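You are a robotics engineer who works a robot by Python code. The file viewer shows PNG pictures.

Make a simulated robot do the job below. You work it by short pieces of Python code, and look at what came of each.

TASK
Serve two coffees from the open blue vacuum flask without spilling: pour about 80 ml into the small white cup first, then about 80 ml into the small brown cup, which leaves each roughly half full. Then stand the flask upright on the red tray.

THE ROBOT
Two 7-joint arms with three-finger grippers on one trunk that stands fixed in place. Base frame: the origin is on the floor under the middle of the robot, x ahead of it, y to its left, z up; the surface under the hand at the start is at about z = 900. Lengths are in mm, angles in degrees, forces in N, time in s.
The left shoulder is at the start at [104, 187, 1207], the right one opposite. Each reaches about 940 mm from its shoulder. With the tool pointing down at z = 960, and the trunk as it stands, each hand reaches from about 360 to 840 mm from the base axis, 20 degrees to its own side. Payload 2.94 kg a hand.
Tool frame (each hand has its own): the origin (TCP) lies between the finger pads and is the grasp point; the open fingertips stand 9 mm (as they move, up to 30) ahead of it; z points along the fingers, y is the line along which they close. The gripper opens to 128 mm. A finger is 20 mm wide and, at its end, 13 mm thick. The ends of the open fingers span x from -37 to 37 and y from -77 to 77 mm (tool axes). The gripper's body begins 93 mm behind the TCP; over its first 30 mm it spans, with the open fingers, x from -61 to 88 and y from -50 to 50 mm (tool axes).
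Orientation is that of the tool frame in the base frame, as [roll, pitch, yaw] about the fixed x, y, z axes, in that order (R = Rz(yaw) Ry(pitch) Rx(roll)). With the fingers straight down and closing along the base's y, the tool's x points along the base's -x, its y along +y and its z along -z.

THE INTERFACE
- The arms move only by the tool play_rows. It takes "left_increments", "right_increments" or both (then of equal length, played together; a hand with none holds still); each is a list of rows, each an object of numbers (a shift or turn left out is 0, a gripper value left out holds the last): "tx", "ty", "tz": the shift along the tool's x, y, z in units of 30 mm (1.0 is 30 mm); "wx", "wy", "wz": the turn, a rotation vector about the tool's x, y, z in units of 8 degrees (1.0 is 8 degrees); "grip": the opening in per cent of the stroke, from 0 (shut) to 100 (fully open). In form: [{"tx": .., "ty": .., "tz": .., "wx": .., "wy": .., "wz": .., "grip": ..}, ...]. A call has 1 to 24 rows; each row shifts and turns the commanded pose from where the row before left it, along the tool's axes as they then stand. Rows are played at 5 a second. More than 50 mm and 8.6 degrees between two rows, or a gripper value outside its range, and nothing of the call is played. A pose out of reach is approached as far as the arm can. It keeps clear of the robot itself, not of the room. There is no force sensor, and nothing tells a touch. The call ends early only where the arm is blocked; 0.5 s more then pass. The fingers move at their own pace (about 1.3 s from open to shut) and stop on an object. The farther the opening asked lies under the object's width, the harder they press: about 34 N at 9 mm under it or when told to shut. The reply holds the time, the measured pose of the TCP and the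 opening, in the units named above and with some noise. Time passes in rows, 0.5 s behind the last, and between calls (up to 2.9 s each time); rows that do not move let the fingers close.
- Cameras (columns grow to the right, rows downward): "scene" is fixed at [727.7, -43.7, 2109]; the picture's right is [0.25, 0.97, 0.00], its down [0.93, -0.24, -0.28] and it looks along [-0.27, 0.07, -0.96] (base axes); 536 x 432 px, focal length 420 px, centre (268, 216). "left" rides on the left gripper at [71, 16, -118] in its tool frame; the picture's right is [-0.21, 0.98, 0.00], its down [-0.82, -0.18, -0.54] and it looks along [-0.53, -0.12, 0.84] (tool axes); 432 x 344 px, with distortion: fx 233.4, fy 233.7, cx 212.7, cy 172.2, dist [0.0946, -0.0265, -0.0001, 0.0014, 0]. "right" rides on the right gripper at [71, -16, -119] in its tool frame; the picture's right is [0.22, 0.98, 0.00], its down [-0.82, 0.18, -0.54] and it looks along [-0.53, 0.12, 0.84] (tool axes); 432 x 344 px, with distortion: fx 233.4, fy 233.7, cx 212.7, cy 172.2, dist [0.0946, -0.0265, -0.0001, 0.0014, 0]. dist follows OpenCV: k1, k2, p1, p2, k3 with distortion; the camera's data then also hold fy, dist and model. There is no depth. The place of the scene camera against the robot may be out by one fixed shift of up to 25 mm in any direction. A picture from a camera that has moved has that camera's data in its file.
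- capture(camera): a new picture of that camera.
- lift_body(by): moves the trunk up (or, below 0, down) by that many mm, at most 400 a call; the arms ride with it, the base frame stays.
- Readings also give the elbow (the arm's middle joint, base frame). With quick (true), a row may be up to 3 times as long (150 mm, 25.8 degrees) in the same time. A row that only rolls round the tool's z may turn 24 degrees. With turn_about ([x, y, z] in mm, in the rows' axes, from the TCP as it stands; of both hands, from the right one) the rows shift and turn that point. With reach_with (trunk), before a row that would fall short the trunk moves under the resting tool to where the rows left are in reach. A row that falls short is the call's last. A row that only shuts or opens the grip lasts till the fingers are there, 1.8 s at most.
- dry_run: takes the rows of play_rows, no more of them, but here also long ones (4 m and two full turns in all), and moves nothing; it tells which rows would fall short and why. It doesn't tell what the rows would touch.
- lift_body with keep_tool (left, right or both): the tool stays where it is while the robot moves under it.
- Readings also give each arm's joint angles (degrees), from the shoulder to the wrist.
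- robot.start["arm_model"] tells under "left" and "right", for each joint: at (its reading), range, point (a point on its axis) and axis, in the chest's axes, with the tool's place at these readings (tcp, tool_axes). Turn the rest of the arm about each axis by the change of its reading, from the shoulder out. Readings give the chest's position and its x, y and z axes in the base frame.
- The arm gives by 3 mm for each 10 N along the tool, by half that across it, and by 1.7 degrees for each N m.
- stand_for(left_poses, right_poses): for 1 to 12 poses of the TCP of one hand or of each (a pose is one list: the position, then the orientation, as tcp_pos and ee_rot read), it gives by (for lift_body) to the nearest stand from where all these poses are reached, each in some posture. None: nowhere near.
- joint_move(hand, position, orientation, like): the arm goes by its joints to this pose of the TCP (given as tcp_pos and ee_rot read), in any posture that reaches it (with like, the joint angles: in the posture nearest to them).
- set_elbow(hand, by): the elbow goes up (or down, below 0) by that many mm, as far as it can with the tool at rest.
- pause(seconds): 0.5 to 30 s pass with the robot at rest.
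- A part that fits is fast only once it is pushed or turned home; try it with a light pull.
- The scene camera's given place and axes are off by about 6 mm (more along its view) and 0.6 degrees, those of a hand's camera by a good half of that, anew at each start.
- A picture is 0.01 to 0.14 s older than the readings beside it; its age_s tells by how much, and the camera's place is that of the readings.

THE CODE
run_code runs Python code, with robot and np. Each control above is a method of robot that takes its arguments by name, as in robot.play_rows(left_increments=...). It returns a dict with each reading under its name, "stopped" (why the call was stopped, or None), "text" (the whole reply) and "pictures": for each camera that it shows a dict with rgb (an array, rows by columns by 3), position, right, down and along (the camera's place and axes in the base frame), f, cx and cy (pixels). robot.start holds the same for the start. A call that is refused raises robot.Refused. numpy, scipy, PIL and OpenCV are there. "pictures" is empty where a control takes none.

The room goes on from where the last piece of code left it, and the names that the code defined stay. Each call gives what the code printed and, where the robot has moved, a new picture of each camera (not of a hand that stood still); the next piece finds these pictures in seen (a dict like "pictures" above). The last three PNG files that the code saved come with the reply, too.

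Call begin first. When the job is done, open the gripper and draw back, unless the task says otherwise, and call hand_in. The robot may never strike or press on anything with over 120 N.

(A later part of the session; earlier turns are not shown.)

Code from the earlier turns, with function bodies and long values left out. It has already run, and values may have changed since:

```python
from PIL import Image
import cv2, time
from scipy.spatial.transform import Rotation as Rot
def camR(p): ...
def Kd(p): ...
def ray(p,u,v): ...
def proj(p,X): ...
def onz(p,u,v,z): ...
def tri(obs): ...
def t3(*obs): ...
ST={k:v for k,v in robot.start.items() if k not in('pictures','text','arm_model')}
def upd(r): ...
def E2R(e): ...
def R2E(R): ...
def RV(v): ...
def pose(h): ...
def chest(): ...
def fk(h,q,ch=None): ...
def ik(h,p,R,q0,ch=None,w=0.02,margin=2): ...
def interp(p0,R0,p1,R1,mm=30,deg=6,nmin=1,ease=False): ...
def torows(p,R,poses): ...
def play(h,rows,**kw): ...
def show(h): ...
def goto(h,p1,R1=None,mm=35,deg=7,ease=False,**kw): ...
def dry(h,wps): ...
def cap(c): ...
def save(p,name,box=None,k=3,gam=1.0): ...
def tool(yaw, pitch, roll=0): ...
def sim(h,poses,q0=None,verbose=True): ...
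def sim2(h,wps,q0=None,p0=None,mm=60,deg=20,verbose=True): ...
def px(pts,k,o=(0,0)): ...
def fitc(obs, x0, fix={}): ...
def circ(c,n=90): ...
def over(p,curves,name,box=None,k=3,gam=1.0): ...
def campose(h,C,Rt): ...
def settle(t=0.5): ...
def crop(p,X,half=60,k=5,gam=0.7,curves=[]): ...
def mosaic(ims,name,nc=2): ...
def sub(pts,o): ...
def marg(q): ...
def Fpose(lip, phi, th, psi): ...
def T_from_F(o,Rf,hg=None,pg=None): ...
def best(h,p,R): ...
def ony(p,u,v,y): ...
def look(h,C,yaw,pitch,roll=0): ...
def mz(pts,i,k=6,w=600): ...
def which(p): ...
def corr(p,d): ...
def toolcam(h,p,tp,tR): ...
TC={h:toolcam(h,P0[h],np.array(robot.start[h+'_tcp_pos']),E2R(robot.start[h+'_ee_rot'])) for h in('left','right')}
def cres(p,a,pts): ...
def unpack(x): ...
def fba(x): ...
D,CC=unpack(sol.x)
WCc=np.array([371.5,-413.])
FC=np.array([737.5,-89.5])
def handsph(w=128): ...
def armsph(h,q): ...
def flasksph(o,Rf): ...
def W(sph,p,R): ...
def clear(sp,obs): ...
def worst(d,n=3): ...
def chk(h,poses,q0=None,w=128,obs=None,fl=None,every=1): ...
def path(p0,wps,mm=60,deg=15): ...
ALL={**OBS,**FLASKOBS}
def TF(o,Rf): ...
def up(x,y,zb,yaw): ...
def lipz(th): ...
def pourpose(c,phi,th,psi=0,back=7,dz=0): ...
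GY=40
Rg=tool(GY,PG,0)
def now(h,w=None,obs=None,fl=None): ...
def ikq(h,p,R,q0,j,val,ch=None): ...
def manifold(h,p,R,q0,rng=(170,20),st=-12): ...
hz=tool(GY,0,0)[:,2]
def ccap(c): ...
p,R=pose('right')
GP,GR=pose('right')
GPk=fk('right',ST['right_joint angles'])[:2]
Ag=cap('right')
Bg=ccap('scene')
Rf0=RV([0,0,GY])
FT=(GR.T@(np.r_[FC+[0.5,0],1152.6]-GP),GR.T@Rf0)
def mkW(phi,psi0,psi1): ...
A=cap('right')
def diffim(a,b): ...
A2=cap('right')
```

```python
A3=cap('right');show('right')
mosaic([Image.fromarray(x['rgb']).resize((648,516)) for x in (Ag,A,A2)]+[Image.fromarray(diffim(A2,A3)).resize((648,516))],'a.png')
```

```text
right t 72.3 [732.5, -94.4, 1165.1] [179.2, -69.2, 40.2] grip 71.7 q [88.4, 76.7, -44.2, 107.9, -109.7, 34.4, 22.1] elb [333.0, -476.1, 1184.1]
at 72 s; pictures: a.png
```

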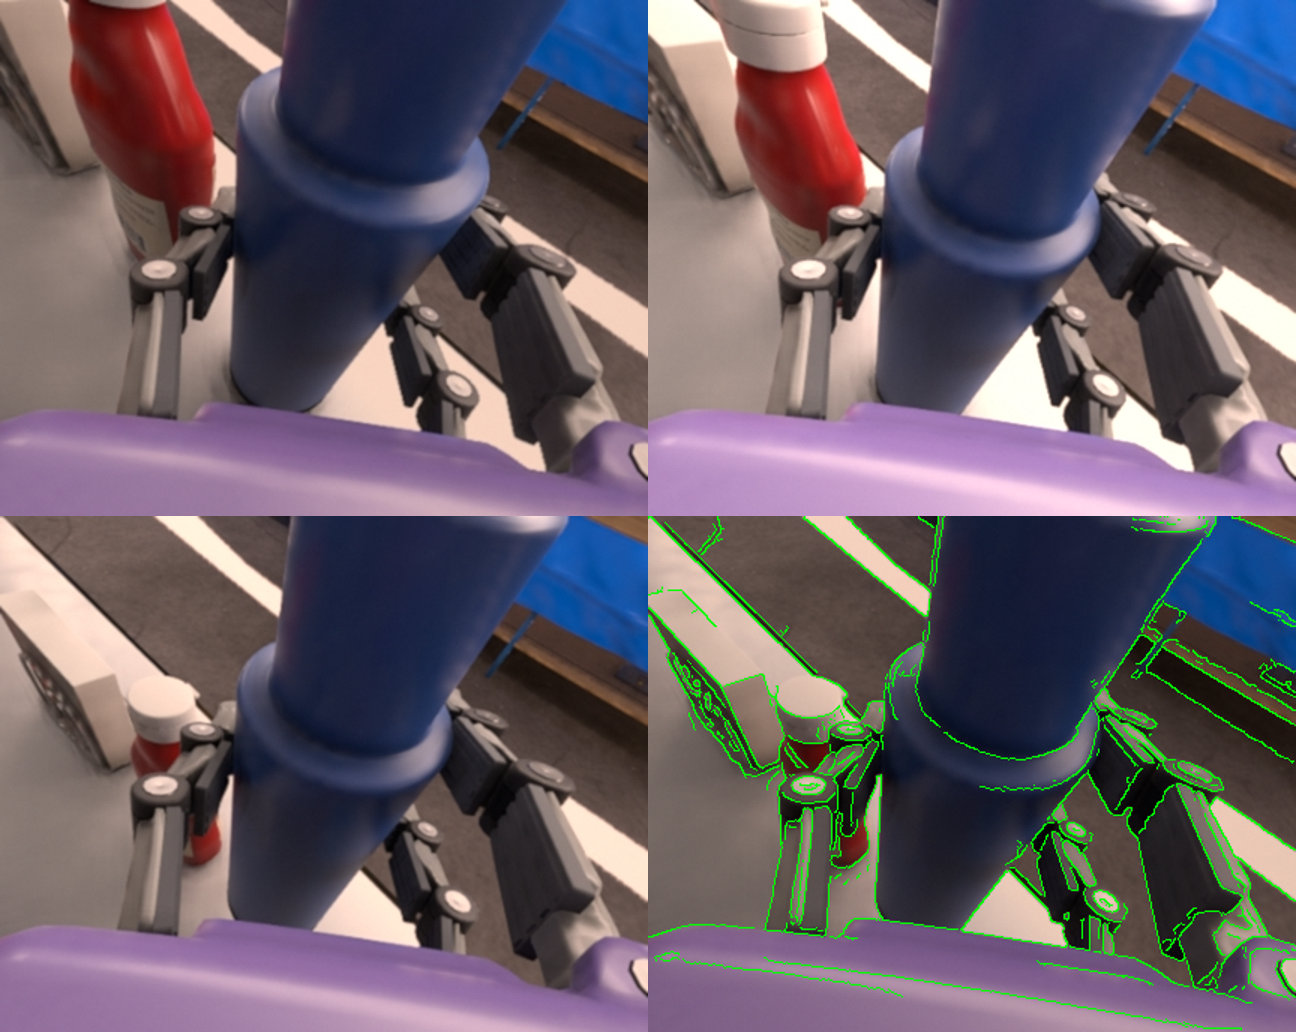

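```python
TCr=dict(TC['right']);TCr['position']=np.array([71,-16,-119.])
TCR=corr(TC['right'],D['right'])
def fcirc(F,z,r,n=72):
    a=np.linspace(0,2*np.pi,n);return (F[1]@np.array([r*np.cos(a),r*np.sin(a),0*a+z])).T+F[0]
ims=[]
for x,s in((Ag,0),(A,17),(A,22),(A3,17)):
    F=(FT[0]-s*FT[1][:,2],FT[1]);p=dict(TCR);p['rgb']=x['rgb']
    ims.append(over(p,[fcirc(F,-63,38),fcirc(F,-252,37),fcirc(F,-3,27.5)],None,(120,0,400,300),2,0.7))
mosaic(ims,'a.png')
B=ccap('scene');p,R=pose('right')
for s in (17,):
    F=(p+R@(FT[0]-s*FT[1][:,2]),R@FT[1]);over(B,[fcirc(F,0,22),fcirc(F,-63,38)],'b.png',(200,310,290,400),9)
```

```text
at 72 s; pictures: a.png, b.png
```

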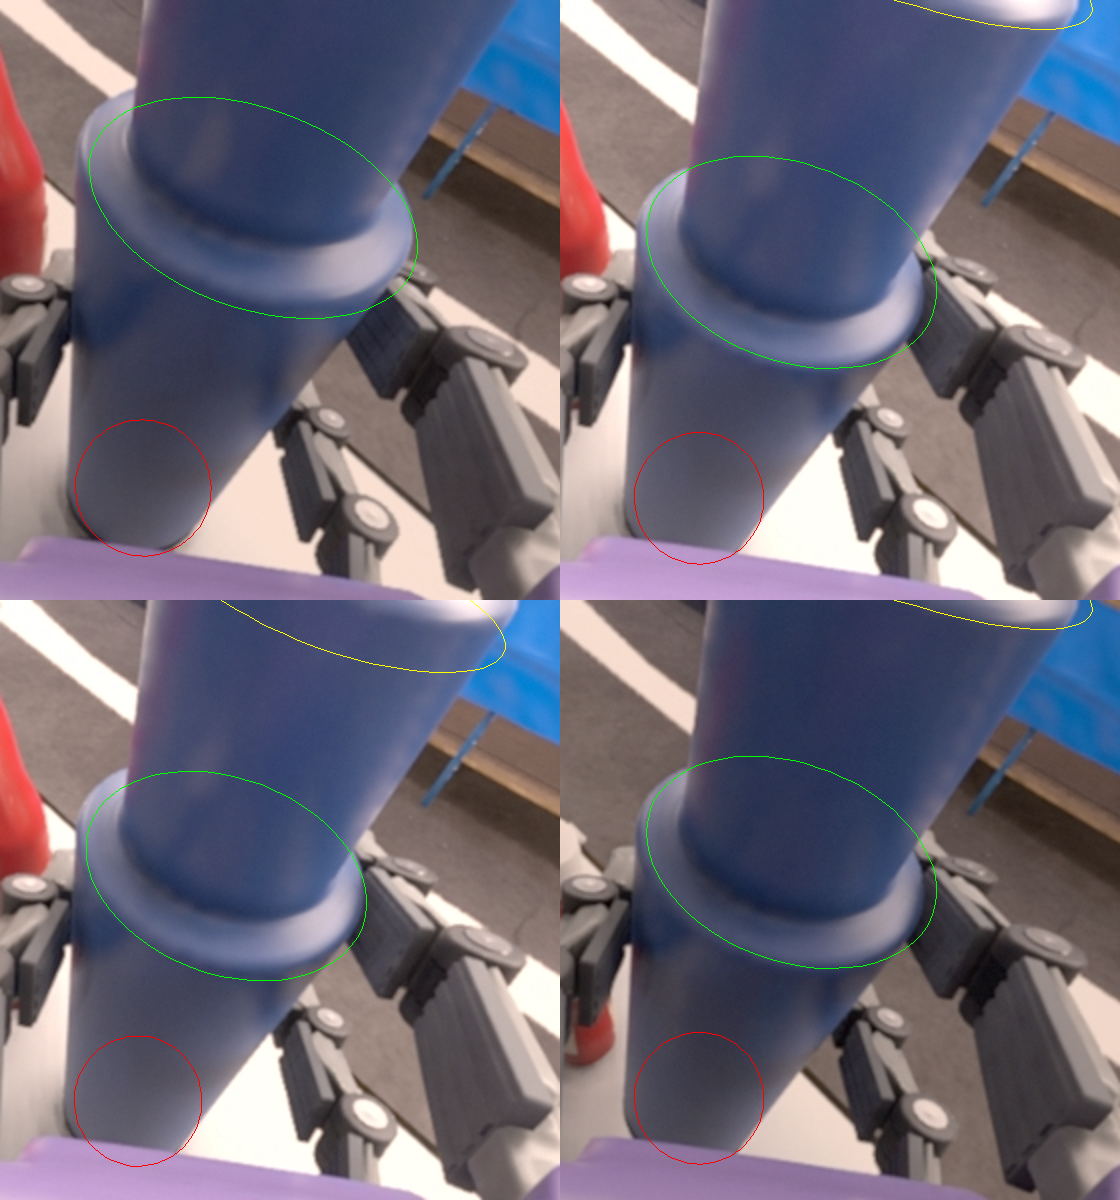

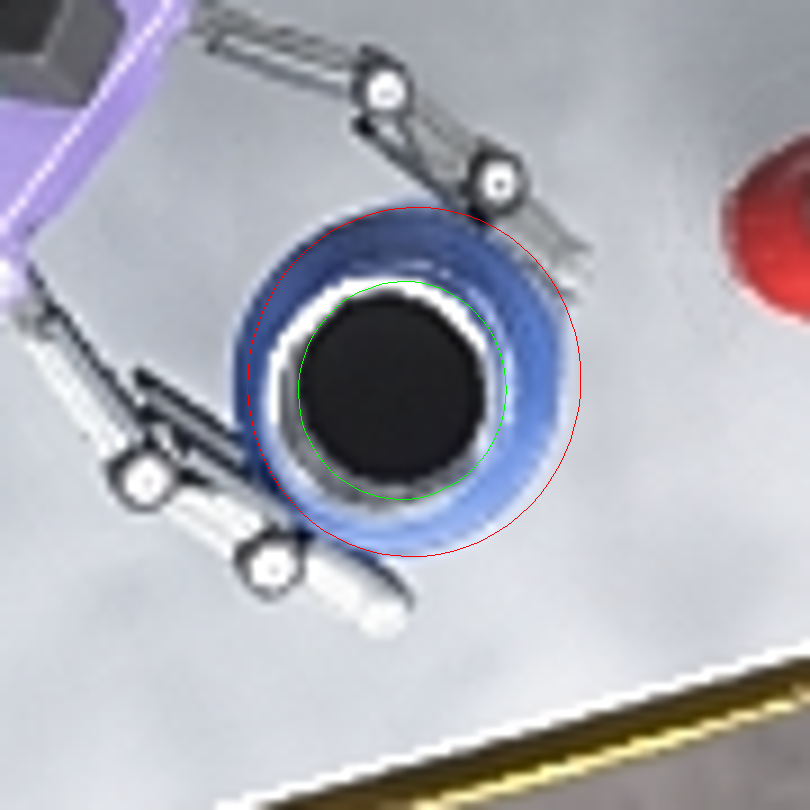

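```python
def fkp(h): return fk(h,ST[h+'_joint angles'])[:2]
goto('right',GP+[0,0,34],GR,mm=16,ease=True);settle();print(fkp('right')[0]);a1=cap('right')
ims=[a1]
for i in range(4):
    p,R=pose('right');play('right',torows(p,R,[(p+[0,0,-2.5],R),(p+[0,0,-5],R)]));settle();show('right');print(fkp('right')[0],ST['chest position'])
    ims.append(cap('right'))
mosaic([Image.fromarray(diffim(a1,x)).resize((648,516)) for x in ims[1:]],'a.png')
```

```text
right t 74.9 [733.1, -93.4, 1071.5] [178.7, -69.9, 40.7] grip 71.7 q [77.6, 72.6, -44.6, 108.0, -122.9, 27.1, 26.1] elb [324.8, -478.1, 1127.9]
  err [ 0.5 -0.7  0.8] [-0.13 -0.11  0.03]
[ 733.22  -92.62 1072.37]
right t 76.8 [732.4, -92.8, 1066.3] [179.5, -70.1, 40.0] grip 71.7 q [77.7, 72.7, -45.5, 108.0, -124.1, 26.0, 27.5] elb [324.8, -478.1, 1127.9]
[ 732.09  -91.17 1066.58] [56.4, -0.2, 1191.9]
right t 77.9 [732.4, -91.4, 1060.8] [179.5, -70.1, 39.9] grip 71.7 q [77.1, 72.4, -45.5, 107.8, -124.7, 25.7, 27.4] elb [325.3, -474.5, 1126.1]
[ 732.39  -91.76 1060.53] [56.4, -0.2, 1191.9]
right t 79.0 [732.8, -91.1, 1057.2] [179.3, -70.2, 40.3] grip 71.7 q [76.6, 72.1, -45.3, 107.6, -125.2, 25.4, 27.4] elb [325.6, -473.7, 1125.6]
[ 732.66  -91.9  1057.92] [55.9, -0.1, 1192.0]
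right t 80.1 [731.1, -90.8, 1057.6] [178.2, -70.5, 41.3] grip 71.7 q [76.2, 71.9, -45.1, 107.7, -125.8, 25.3, 27.4] elb [321.8, -474.7, 1124.4]
[ 731.24  -90.54 1056.69] [55.0, 0.6, 1191.9]
at 80 s; pictures: scene, right, a.png
```

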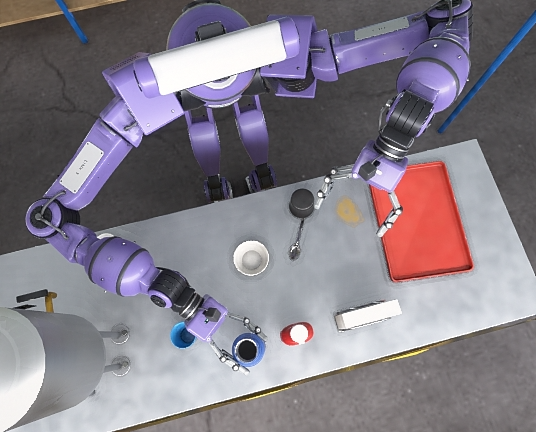

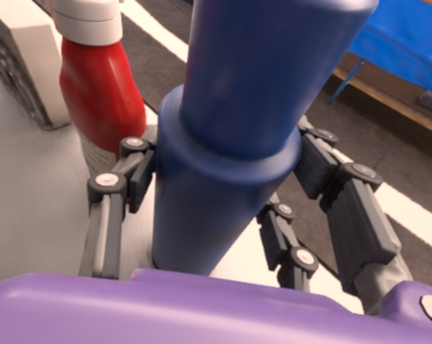

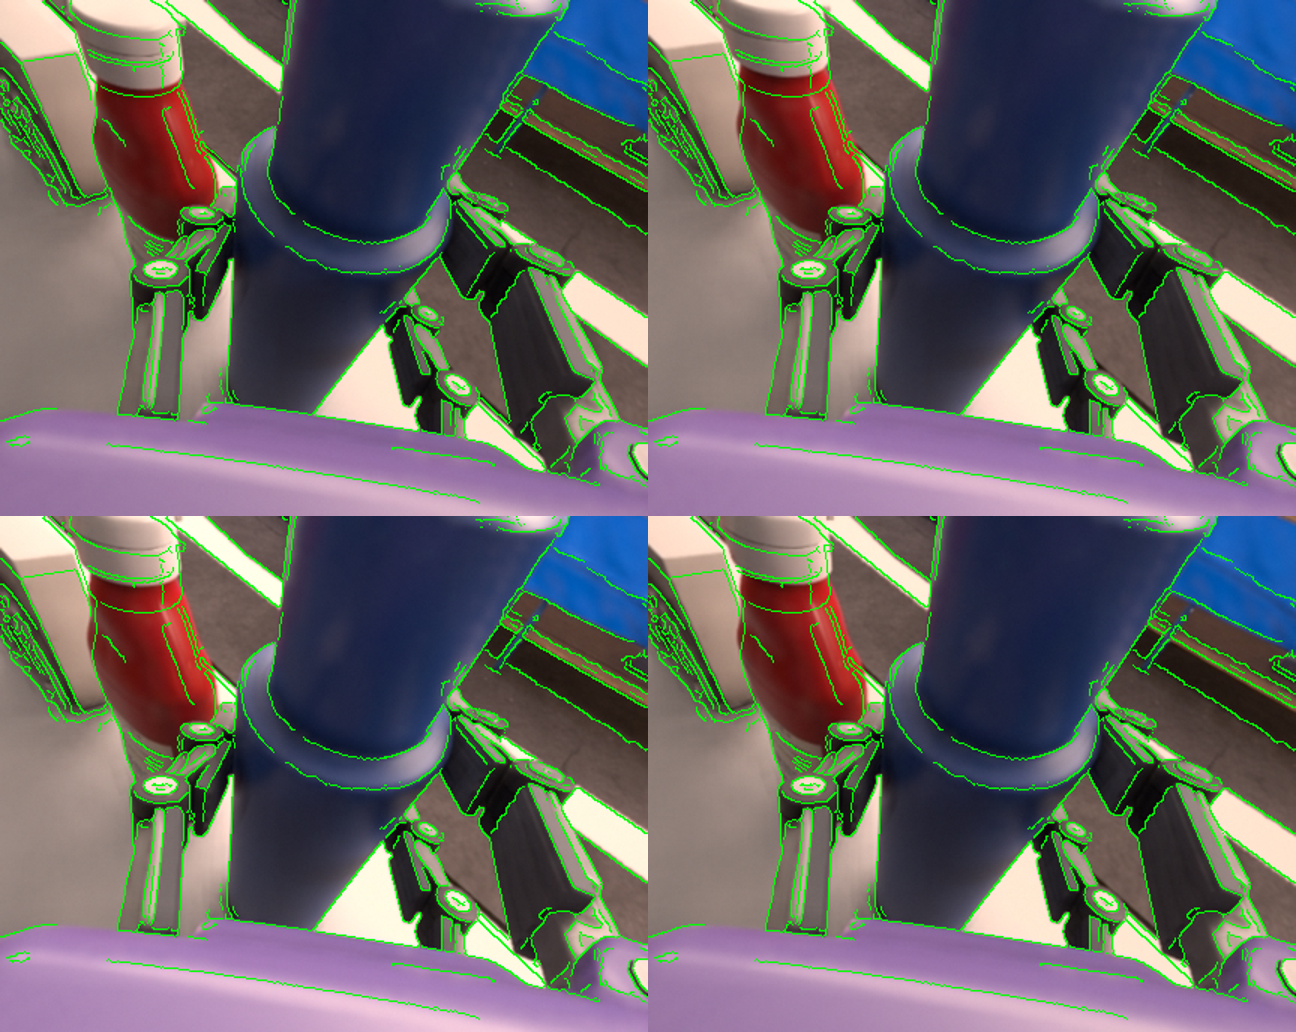

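```python
p,R=pose('right');play('right',torows(p,R,[(p+[0,0,2.5],R),(p+[0,0,5],R)]));settle();show('right')
play('right',[{'grip':62}]);play('right',[{'grip':80}]);settle();show('right')
B=ccap('scene');over(B,[circ([*FC,1152.6,22]),circ([*FC,1090,38])],'b.png',(200,310,290,400),9)
for hg in(1030,1022,1015):
    print(hg);chk('right',[(np.r_[GP[:2],hg],Rg)],None,100,obs=ALL)
A=ccap('right');over(A,[circ([*FC,901,36]),circ([*FC,1090,38]),circ([657,-250,975,35])],'a.png',gam=0.8)
print(onz(B,*px([(549,1004)],3)[0],974))
```

```text
right t 81.2 [732.5, -91.7, 1059.1] [179.8, -70.4, 39.8] grip 71.7 q [76.5, 72.1, -45.3, 107.4, -124.6, 25.1, 26.9] elb [325.5, -475.4, 1128.1]
right t 84.1 [734.4, -92.0, 1055.3] [178.9, -70.0, 40.5] grip 102.6 q [76.7, 71.8, -45.6, 107.2, -124.7, 25.5, 26.6] elb [324.3, -474.9, 1123.9]
1030
[ 733.  -93. 1030.] q[  74.   71.  -46.  106. -126.   23.   26.] e0/0 elb[ 321. -473. 1113.] | hand flask:8 ket:24 | arm brown:68
1022
[ 733.  -93. 1022.] q[  74.   71.  -46.  106. -127.   22.   26.] e0/0 elb[ 320. -473. 1108.] | hand flask:8 ket:24 | arm brown:61
1015
[ 733.  -93. 1015.] q[  73.   70.  -46.  106. -128.   22.   26.] e0/0 elb[ 320. -472. 1104.] | hand flask:8 blue:21 | arm brown:55
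[ 658.04 -251.47  974.  ]
at 84 s; pictures: scene, right, b.png, a.png
```

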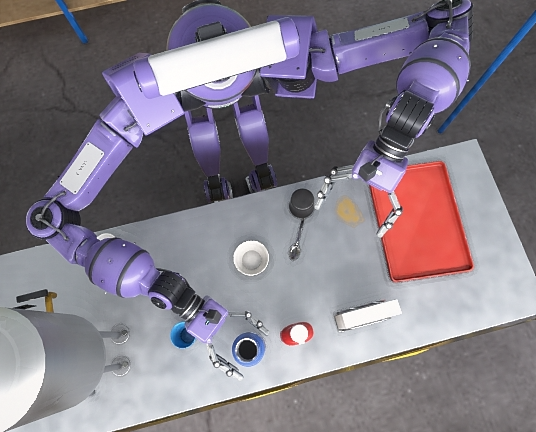

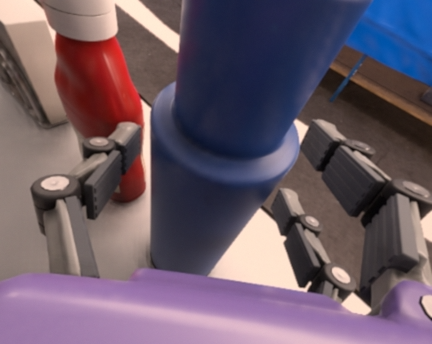

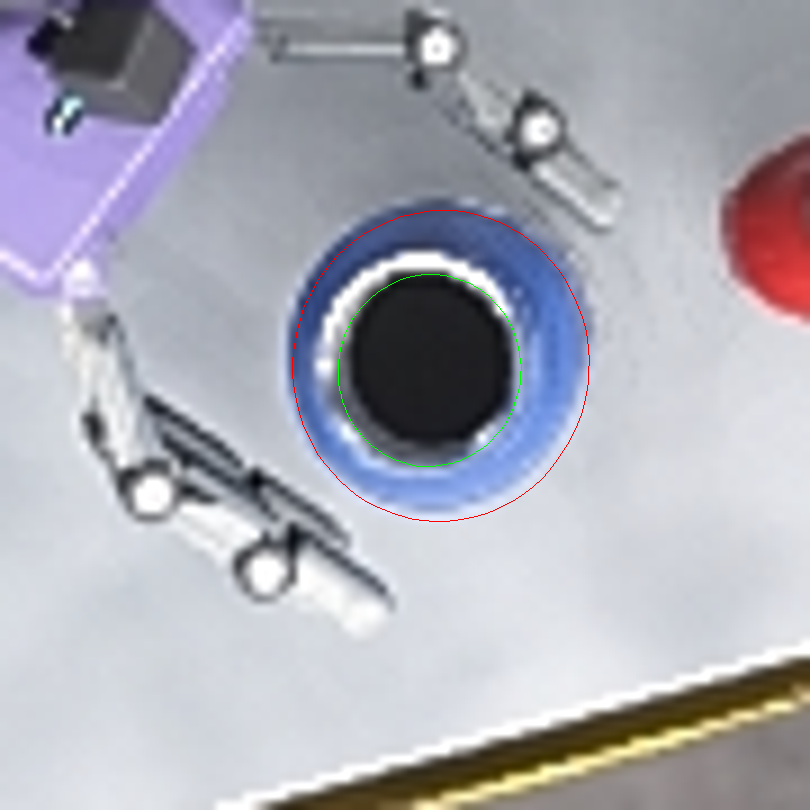

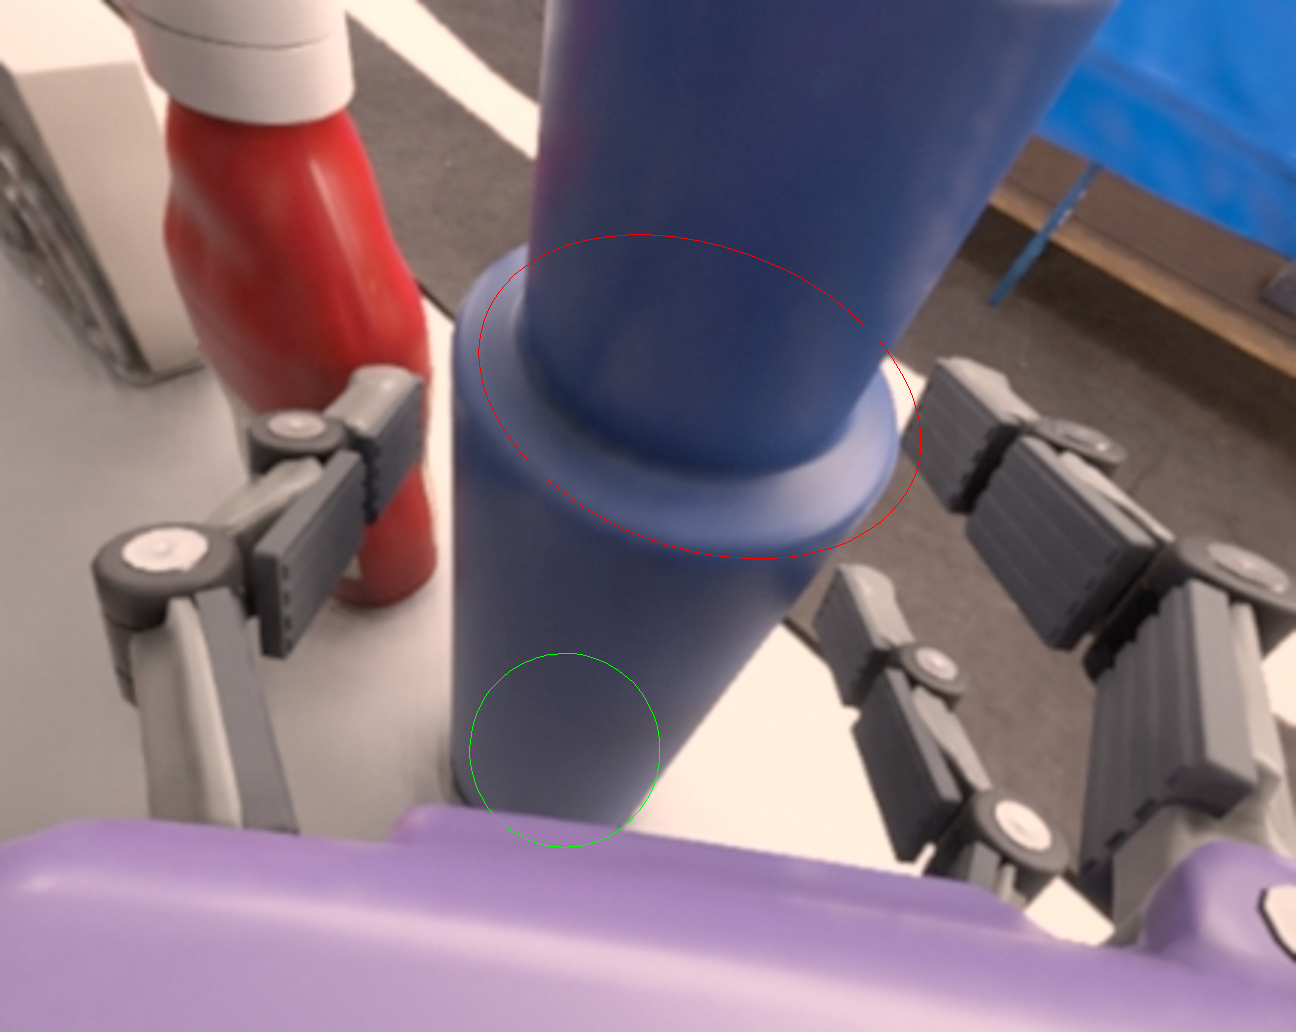

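```python
left=np.array([-np.sin(np.radians(GY)),np.cos(np.radians(GY)),0])
p,R=pose('right');goto('right',np.r_[p[:2],1022]+2*left-0.5*hz,Rg,mm=8)
play('right',[{'grip':64}]);play('right',[{'grip':0}]);show('right')
for i in range(3): settle(1.0);print(ST['time'],ST['right_grip_width'])
GP,GR=pose('right');print(GP,fkp('right')[0]);Ag=cap('right');Bg=ccap('scene')
ims=[]
for i in range(3):
    p,R=pose('right');rows=torows(p,R,[(p+[0,0,2],R),(p+[0,0,4],R)])
    for r in rows: r['grip']=0
    play('right',rows);settle();show('right');ims.append(cap('right'))
mosaic([Image.fromarray(diffim(Ag,x)).resize((648,516)) for x in [Ag]+ims],'a.png')
```

```text
right t 85.6 [731.9, -89.7, 1022.4] [179.8, -70.4, 40.5] grip 102.6 q [72.7, 69.8, -45.0, 106.3, -127.8, 22.9, 26.1] elb [321.8, -471.3, 1102.0]
  err [-0.83  1.09  0.4 ] [ 0.21 -0.35  0.31]
right t 87.6 [731.7, -90.6, 1023.0] [178.5, -70.1, 41.5] grip 73.2 q [72.8, 69.8, -45.0, 106.3, -128.1, 23.3, 26.1] elb [319.8, -470.2, 1103.9]
88.6 73.2
89.6 73.2
90.6 73.2
[ 731.7  -90.7 1023. ] [ 731.    -88.89 1022.74]
right t 91.7 [731.3, -90.8, 1023.0] [179.9, -69.9, 40.0] grip 73.2 q [73.2, 70.0, -45.2, 106.3, -127.1, 23.4, 25.9] elb [319.9, -470.5, 1105.0]
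right t 93.3 [732.6, -90.2, 1029.9] [179.7, -70.0, 40.4] grip 73.2 q [74.6, 71.0, -46.5, 106.6, -126.9, 23.0, 27.0] elb [321.8, -473.5, 1114.7]
right t 94.6 [732.7, -90.7, 1034.1] [179.7, -70.1, 40.2] grip 73.2 q [75.0, 71.3, -46.6, 106.6, -126.3, 23.1, 26.7] elb [324.2, -473.8, 1117.2]
at 95 s; pictures: scene, right, a.png
```

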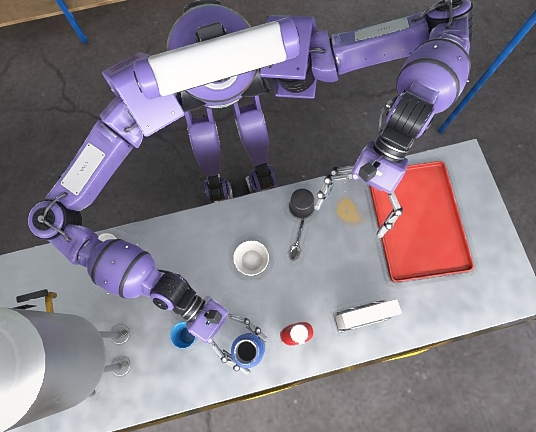

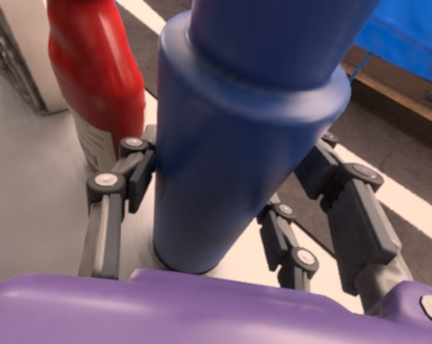

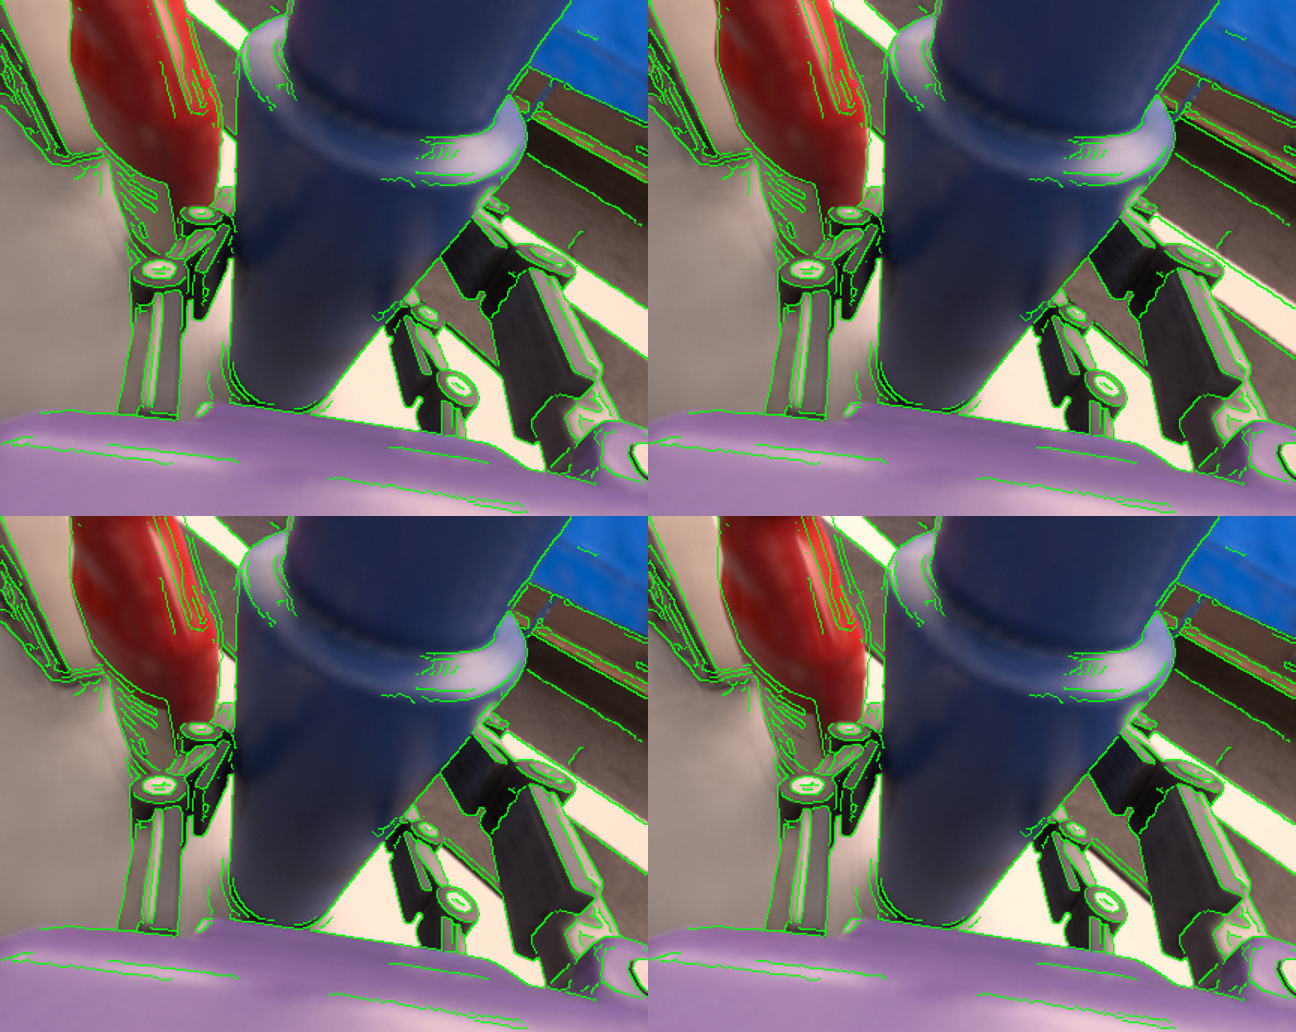

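```python
HOLD={'right':0}
def play(h,rows,**kw):
    r=None
    if HOLD.get(h) is not None: rows=[{'grip':HOLD[h],**x} for x in rows]
    for i in range(0,len(rows),24):
        r=upd(robot.play_rows(**{h+'_increments':rows[i:i+24]},**kw))
        if r.get('stopped'): print(r['text']);break
    return r
def rel(h,d,n=1):
    p,R=pose(h);play(h,torows(p,R,[(p+np.array(d,float)*(i+1)/n,R) for i in range(n)]))
ims=[]
rel('right',[0,0,-16],5);settle();show('right');ims.append(cap('right'))
rel('right',[0,0,10],3);settle();show('right');ims.append(cap('right'))
rel('right',[0,0,30],1);settle();show('right');ims.append(cap('right'))
settle(4);show('right');ims.append(cap('right'))
mosaic([Image.fromarray(diffim(Ag,x)).resize((648,516)) for x in ims],'a.png')
```

```text
right t 96.3 [732.9, -90.2, 1022.7] [178.9, -70.4, 41.1] grip 73.2 q [73.5, 70.1, -46.0, 106.1, -128.1, 22.4, 26.7] elb [322.7, -470.9, 1105.5]
right t 98.5 [732.6, -89.9, 1030.2] [-179.7, -70.0, 39.9] grip 73.2 q [74.5, 70.7, -46.1, 106.4, -126.3, 23.2, 26.3] elb [321.5, -473.2, 1108.6]
right t 99.7 [733.4, -90.2, 1058.4] [-179.7, -70.0, 39.9] grip 73.2 q [77.2, 72.0, -45.7, 107.1, -122.8, 25.4, 25.5] elb [324.9, -474.4, 1126.7]
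right t 103.7 [733.4, -90.2, 1058.1] [-179.7, -70.0, 39.8] grip 73.2 q [77.2, 72.0, -45.7, 107.1, -122.8, 25.3, 25.5] elb [324.9, -474.4, 1126.7]
at 104 s; pictures: scene, right, a.png
```

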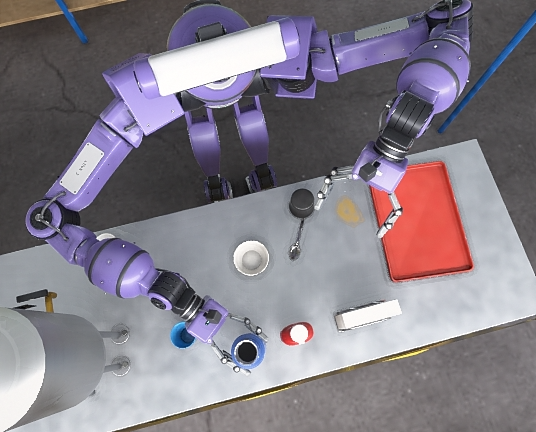

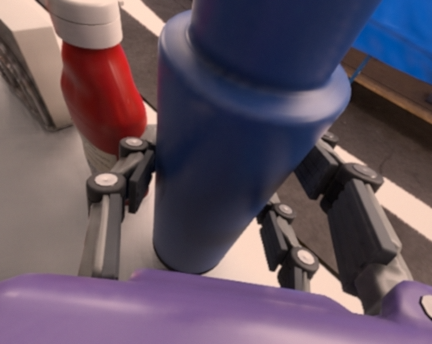

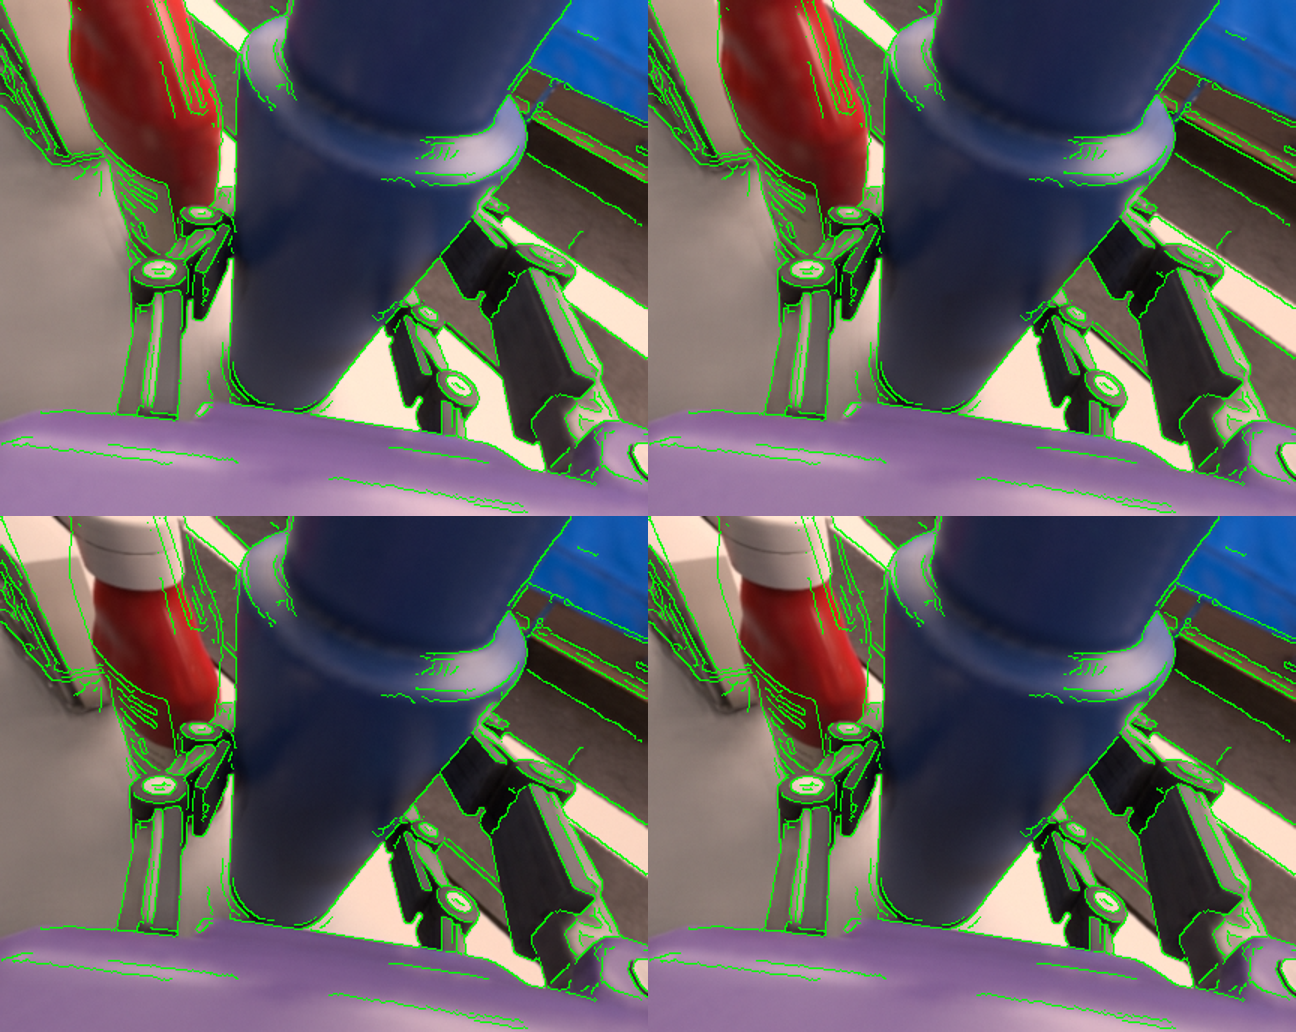

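```python
Rg0=tool(40.1,20,0);Rf0=RV([0,0,40.1])
FT=(Rg0.T@(np.array([0,0,1152.6-1023])+5.5*tool(40.1,0,0)[:,2]),Rg0.T@Rf0);print(FT)
def tilted(x,y,z,yaw,th): # z: TCP height
    R=RV([0,0,yaw])@RV([0,th,0])@FT[1].T;return np.array([x,y,z],float),R
PHW=72
PW=lambda t,**k: pourpose(WCc,PHW,t,0,**k)
CAR=[tilted(732,-90,1165,40,0),tilted(560,-230,1175,50,15),PW(15,dz=25)]
q1=chk('right',path(pose('right'),CAR,50),None,74,fl=FT,every=2)
q2=chk('right',[PW(t) for t in(22,30,38,45,52,60,70,75,80,86)],q1,74,fl=FT)
goto('right',*CAR[0],mm=20,ease=True);now('right',fl=FT)
goto('right',*CAR[1],mm=18,ease=True);now('right',fl=FT)
A=cap('right');save(diffim(Ag,A),'a.png',k=2)
```

```text
(array([123.67,  -0.  , -39.16]), array([[ 0.34,  0.  ,  0.94],
       [-0.  , -1.  ,  0.  ],
       [ 0.94, -0.  , -0.34]]))
[ 733.  -90. 1094.] q[  81.   74.  -45.  108. -119.   28.   25.] e0/0 elb[ 328. -476. 1146.] | hand ket:42 ketcap:49 | arm urn:73 | fl ket:37 ketcap:61
[ 732.  -90. 1165.] q[  88.   76.  -44.  108. -110.   33.   22.] e0/0 elb[ 334. -475. 1180.] | hand ketcap:70 ket:105 | arm urn:73 | fl ket:37 ketcap:61
[ 663. -146. 1169.] q[ 82.  91. -39. 115. -87.  34.   6.] e0/0 elb[ 262. -519. 1224.] | hand urn:96 ketcap:141 | arm urn:78 | fl blue:77 brown:112
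[ 594. -202. 1173.] q[ 75. 108. -37. 119. -56.  33. -18.] e0/0 elb[ 176. -535. 1291.] | hand urn:83 blue:154 | arm urn:103 | fl blue:72 brown:82
[ 530. -265. 1170.] q[ 86. 124. -56. 120. -26.  39. -52.] e0/0 elb[  94. -526. 1339.] | hand urn:69 tap:140 | arm urn:124 | fl brown:66 blue:101
[ 470. -336. 1161.] q[ 94. 133. -72. 116. -14.  53. -75.] e0/0 elb[  37. -517. 1345.] | hand urn:63 tap:89 | arm urn:155 | fl white:80 brown:86
[ 411. -406. 1152.] q[ 97. 138. -82. 108. -11.  70. -90.] e0/0 elb[   6. -510. 1343.] | hand tap:56 lever:78 | arm urn:196 | fl white:48 tap:82
[ 351. -477. 1142.] q[  98.  139.  -90.   96.  -12.   87. -103.] e0/0 elb[  -4. -509. 1338.] | hand tap:74 lever:78 | arm lever2:237 | fl white:44 tap:97
[ 346. -490. 1109.] q[  96.  139.  -90.   98.  -17.   83. -104.] e0/0 elb[  -1. -508. 1343.] | hand tap:73 lever:75 | arm lever2:230 | fl white:50 table:79
[ 342. -504. 1097.] q[  93.  139.  -87.   99.  -24.   81. -102.] e0/0 elb[  -1. -504. 1351.] | hand tap:71 lever:78 | arm lever2:234 | fl table:69 white:71
[ 338. -516. 1082.] q[  90.  140.  -84.  101.  -30.   78. -100.] e0/0 elb[  -0. -500. 1359.] | hand tap:69 lever:75 | arm urn:230 | fl table:59 white:81
[ 335. -525. 1067.] q[ 88. 140. -82. 104. -36.  75. -97.] e0/0 elb[   2. -496. 1367.] | hand tap:70 lever:74 | arm urn:223 | fl table:51 white:81
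[ 333. -533. 1051.] q[ 85. 141. -80. 107. -43.  71. -93.] e0/0 elb[   6. -493. 1374.] | hand tap:71 lever:74 | arm urn:215 | fl table:42 white:74
[ 330. -539. 1030.] q[ 81. 140. -78. 111. -51.  66. -87.] e0/0 elb[  14. -491. 1381.] | hand tap:72 lever:75 | arm urn:205 | fl table:32 white:54
[ 329. -544. 1014.] q[ 76. 140. -74. 116. -62.  63. -77.] e0/0 elb[  26. -488. 1390.] | hand tap:72 lever:74 | arm urn:192 | fl table:32 white:32
[ 328. -545. 1005.] q[ 74. 139. -72. 119. -68.  62. -71.] e0/0 elb[  35. -489. 1392.] | hand tap:69 lever:74 | arm urn:185 | fl white:24 table:33
[ 328. -546. 1002.] q[ 71. 138. -69. 121. -74.  63. -65.] e0/0 elb[  44. -489. 1394.] | hand tap:67 table:71 | arm tap:179 | fl white:12 table:39
[ 329. -544. 1015.] q[ 69. 138. -64. 124. -79.  68. -59.] e0/0 elb[  49. -487. 1399.] | hand tap:65 lever:75 | arm urn:174 | fl white:15 table:65
right t 105.9 [730.7, -90.2, 1163.7] [-179.6, -70.0, 39.8] grip 73.2 q [88.5, 76.6, -44.7, 108.0, -109.5, 33.0, 22.1] elb [333.0, -476.5, 1185.2]
  err [-1.3 -0.2 -1.3] [0.1  0.09 0.18]
  clearance hand ketcap:70 ket:104 urn:129 | arm urn:72 tap:98 lever:110 | fl ket:37 ketcap:61 blue:126
right t 110.0 [558.9, -229.9, 1176.3] [179.3, -55.4, 50.2] grip 73.2 q [75.6, 118.6, -40.7, 121.1, -39.0, 33.8, -34.5] elb [130.7, -529.7, 1330.7]
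  err [-1.1  0.1  1.3] [ 0.05 -0.56 -0.37]
  clearance hand urn:86 brown:160 blue:161 | arm urn:118 tap:191 lever:204 | fl brown:72 blue:84 urn:142
at 110 s; pictures: scene, right, a.png
```

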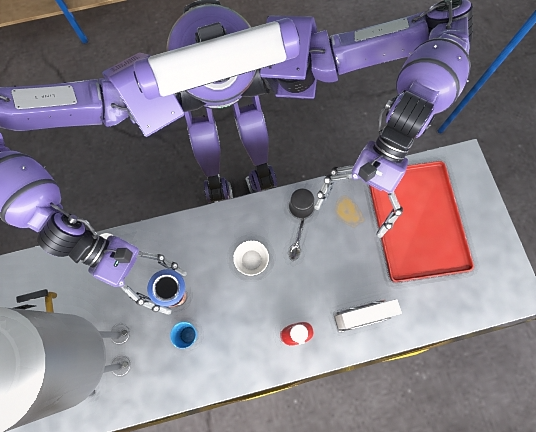

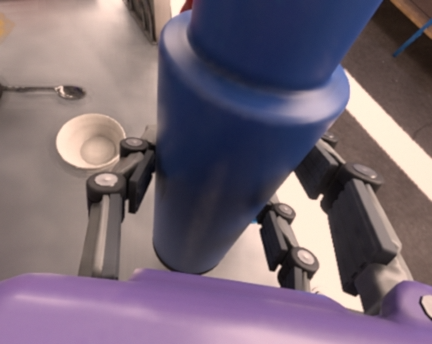

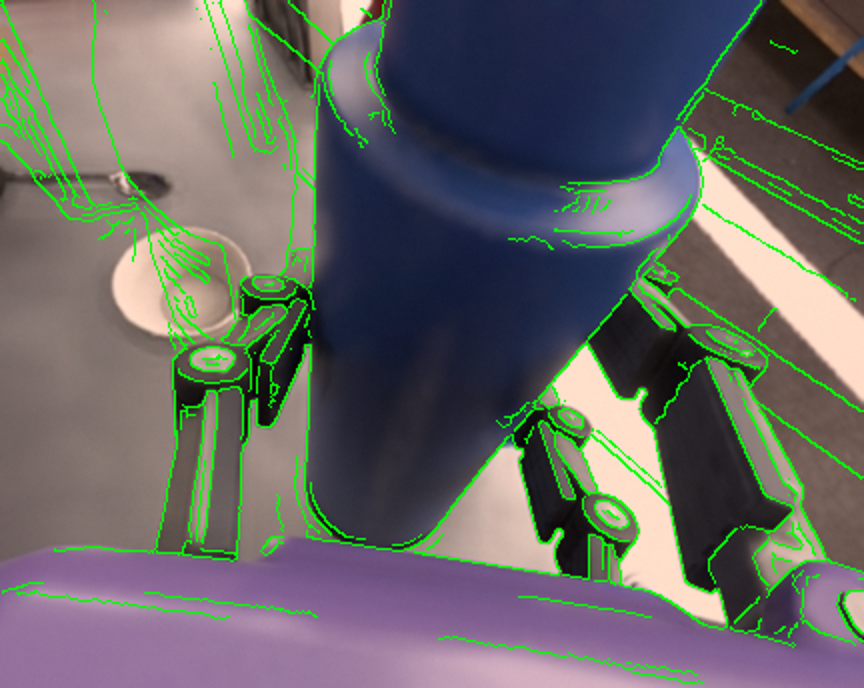

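```python
def follow(h,fn,a,b,n,ease=True,**kw):
    p,R=pose(h);p0,R0=fn(a);dp=p-p0;dR=Rot.from_matrix(R@R0.T).as_rotvec();ps=[]
    for i in range(1,n+1):
        s=i/n
        if ease: s=s*s*(3-2*s)
        p1,R1=fn(a+(b-a)*s);ps.append((p1+dp*(1-s),Rot.from_rotvec(dR*(1-s)).as_matrix()@R1))
    r=play(h,torows(p,R,ps),**kw);show(h);return r
def flask(src=None):
    p,R=src or pose('right');o=p+R@FT[0];Rf=R@FT[1];a=Rf[:,2]
    d=np.array([0,0,-1.])+a*a[2];d/=np.linalg.norm(d)
    return o,Rf,o+22*d,np.degrees(np.arccos(a[2]))
def fshow():
    o,Rf,l,t=flask();o2,R2_,l2,t2=flask(fkp('right'));print('  lip',l.round(1),'tilt %.2f'%t,'| fk lip',l2.round(1),'tilt %.2f'%t2)
goto('right',*tilted(440,-345,1165,60,15),mm=16,ease=True);now('right',fl=FT)
goto('right',*PW(15,dz=25),mm=16,ease=True);now('right',fl=FT)
follow('right',lambda t:PW(t,dz=25),15,55,20);now('right',fl=FT);fshow()
A=cap('right');save(diffim(Ag,A),'a.png',k=2)
```

```text
right t 113.6 [440.8, -345.3, 1166.7] [-179.3, -54.5, 59.6] grip 73.2 q [94.1, 137.5, -73.4, 117.3, -12.0, 57.3, -77.9] elb [9.8, -506.8, 1349.5]
  err [ 0.8 -0.3  1.7] [-0.23  0.6   0.17]
  clearance hand urn:83 tap:96 tap2:113 | arm urn:181 tap:214 lever:217 | fl white:78 brown:112 urn:119
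right t 117.1 [351.6, -477.7, 1142.8] [179.5, -55.3, 72.4] grip 73.2 q [97.0, 139.1, -89.5, 96.2, -10.9, 86.7, -103.4] elb [-4.5, -508.1, 1339.0]
  err [ 0.84 -0.88  0.32] [ 0.2  -0.36 -0.01]
  clearance hand tap:74 lever:77 lever2:88 | arm lever2:237 lever:243 urn:244 | fl white:45 tap:96 lever:109
right t 121.7 [330.1, -534.9, 1065.8] [-180.0, -15.0, 72.1] grip 73.2 q [82.8, 141.9, -76.3, 107.4, -44.1, 72.3, -91.4] elb [3.4, -485.5, 1382.3]
  clearance hand tap:74 lever:76 lever2:86 | arm urn:213 lever2:233 lever:233 | fl table:61 white:86 tap:99
  lip [ 367.6 -418.9 1117.6] tilt 55.00 | fk lip [ 367.9 -419.5 1118.7] tilt 54.86
at 122 s; pictures: scene, right, a.png
```

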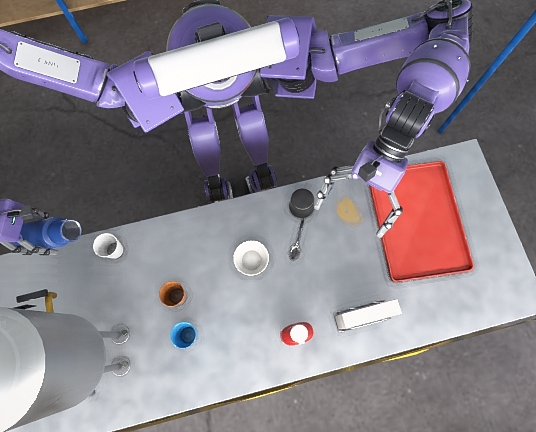

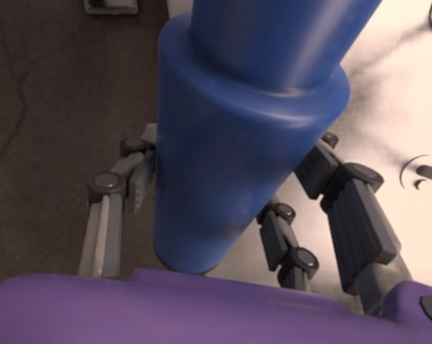

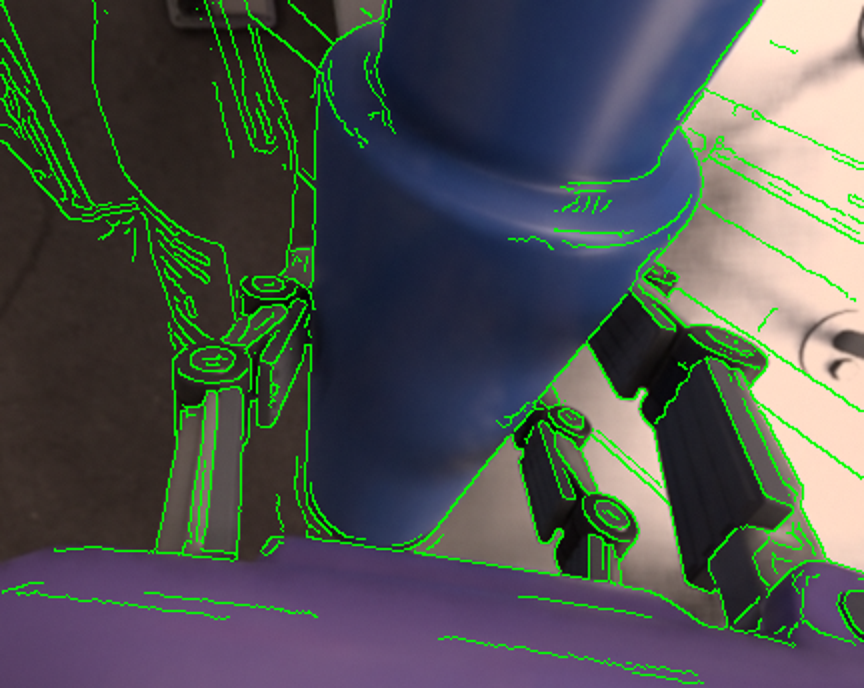

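```python
def rightsph(p,R): return np.r_[W(handsph(74),p,R),flasksph(p+R@FT[0],R@FT[1])]
def gap(a,b): return (np.linalg.norm(a[:,None,:3]-b[None,:,:3],axis=2)-a[:,None,3]-b[None,:,3]).min()
VW=look('left',[450,-315,1195],-118,48);print(VW[0])
LP=[([520,0,1220],tool(-65,45,0)),([500,-200,1130],tool(-95,48,0)),VW]
chk('left',path(pose('left'),LP,80))
for t in(55,65,72,80,86): print(t,gap(W(handsph(128),*VW),rightsph(*PW(t))))
dry('left',LP)
```

```text
[ 451.83 -345.64 1059.8 ]
[ 521.  133. 1237.] q[109. 100. -46. 124. -65.  62.   7.] e0/0 elb[ 225.  520. 1297.] | hand ketcap:218 nap:231 | arm lid:304
[ 520.   67. 1228.] q[112.  90. -48. 124. -70.  62.  10.] e0/0 elb[ 286.  493. 1287.] | hand ketcap:177 ket:203 | arm lid:285
[ 520.    0. 1220.] q[115.  79. -51. 122. -74.  62.  12.] e0/0 elb[ 343.  454. 1280.] | hand ketcap:157 ket:186 | arm lid:266
[ 513.  -67. 1190.] q[115.  68. -54. 119. -76.  61.   7.] e0/0 elb[ 391.  406. 1264.] | hand ketcap:158 ket:175 | arm lid:246
[ 507. -133. 1160.] q[115.  57. -57. 113. -77.  61.  -1.] e0/0 elb[ 431.  348. 1245.] | hand ketcap:182 bowl:190 | arm lid:225
[ 500. -200. 1130.] q[115.  45. -60. 104. -76.  62. -10.] e0/0 elb[ 458.  281. 1225.] | hand brown:145 blue:153 | arm lid:199
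[ 484. -249. 1107.] q[115.  37. -61.  98. -76.  62. -18.] e0/0 elb[ 468.  232. 1209.] | hand brown:120 blue:135 | arm ketcap:182
[ 468. -297. 1083.] q[115.  28. -62.  90. -74.  64. -27.] e0/0 elb[ 470.  179. 1192.] | hand brown:100 urn:106 | arm lid:167
[ 452. -346. 1060.] q[115.  19. -63.  80. -72.  66. -37.] e0/0 elb[ 464.  121. 1178.] | hand urn:71 leg1:85 | arm lid:152
55 76.70278419057983
65 80.0719190120874
72 89.25520214623077
80 80.99958594719372
86 69.87503208665831
every row is in reach
at 122 s; pictures: scene
```

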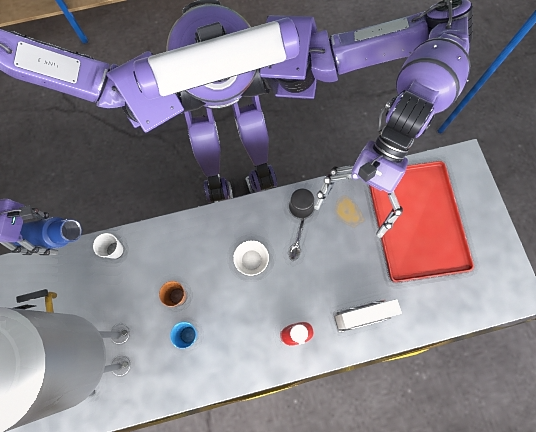

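```python
follow('right',lambda t:PW(t,dz=10),55,68,12);fshow();now('right',fl=FT)
for a in LP: goto('left',*a,mm=30)
now('left');settle()
def fcurves(src=None):
    o,Rf,l,t=flask(src);return [fcirc((o,Rf),0,22),fcirc((o,Rf),-63,38)]
A=ccap('left');over(A,[circ([*WCc,973.5,34])]+fcurves(),'a.png',(110,0,330,170),6,0.8)
B=ccap('scene');over(B,[circ([*WCc,973.5,34])]+fcurves(),'b.png',(20,190,150,290),8)
```

```text
right t 124.4 [331.2, -544.3, 1027.8] [-179.8, -1.9, 72.3] grip 73.2 q [75.1, 140.6, -72.4, 114.6, -57.7, 64.5, -80.6] elb [24.2, -484.2, 1396.2]
  lip [ 371.  -420.  1050.6] tilt 68.10 | fk lip [ 370.  -419.9 1049.7] tilt 68.07
  clearance hand tap:70 lever:72 white:81 | arm urn:193 lever:204 tap:204 | fl table:43 white:45 tap:95
left t 126.3 [519.3, 1.7, 1222.7] [179.1, -45.2, -64.3] grip 127.9 q [113.2, 77.9, -48.0, 121.5, -74.0, 64.0, 12.1] elb [347.6, 453.4, 1273.4]
  err [-0.7  1.7  2.7] [-0.45  0.49  0.06]
left t 129.0 [504.2, -200.9, 1129.5] [-179.5, -41.9, -95.3] grip 127.9 q [114.3, 43.9, -57.8, 103.2, -77.8, 64.1, -10.4] elb [460.0, 277.1, 1217.0]
  err [ 4.2 -0.9 -0.5] [ 0.07 -0.38  0.03]
left t 130.7 [448.9, -345.0, 1061.4] [179.7, -41.8, -117.8] grip 127.9 q [114.5, 18.2, -62.0, 80.0, -73.7, 66.8, -35.7] elb [459.6, 120.0, 1175.2]
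  err [-2.93  0.64  1.6 ] [ 0.28  0.1  -0.  ]
  clearance hand urn:74 leg1:88 white:98 | arm lid:147 ketcap:176 bowl:179
at 131 s; pictures: scene, right, left, a.png, b.png
```

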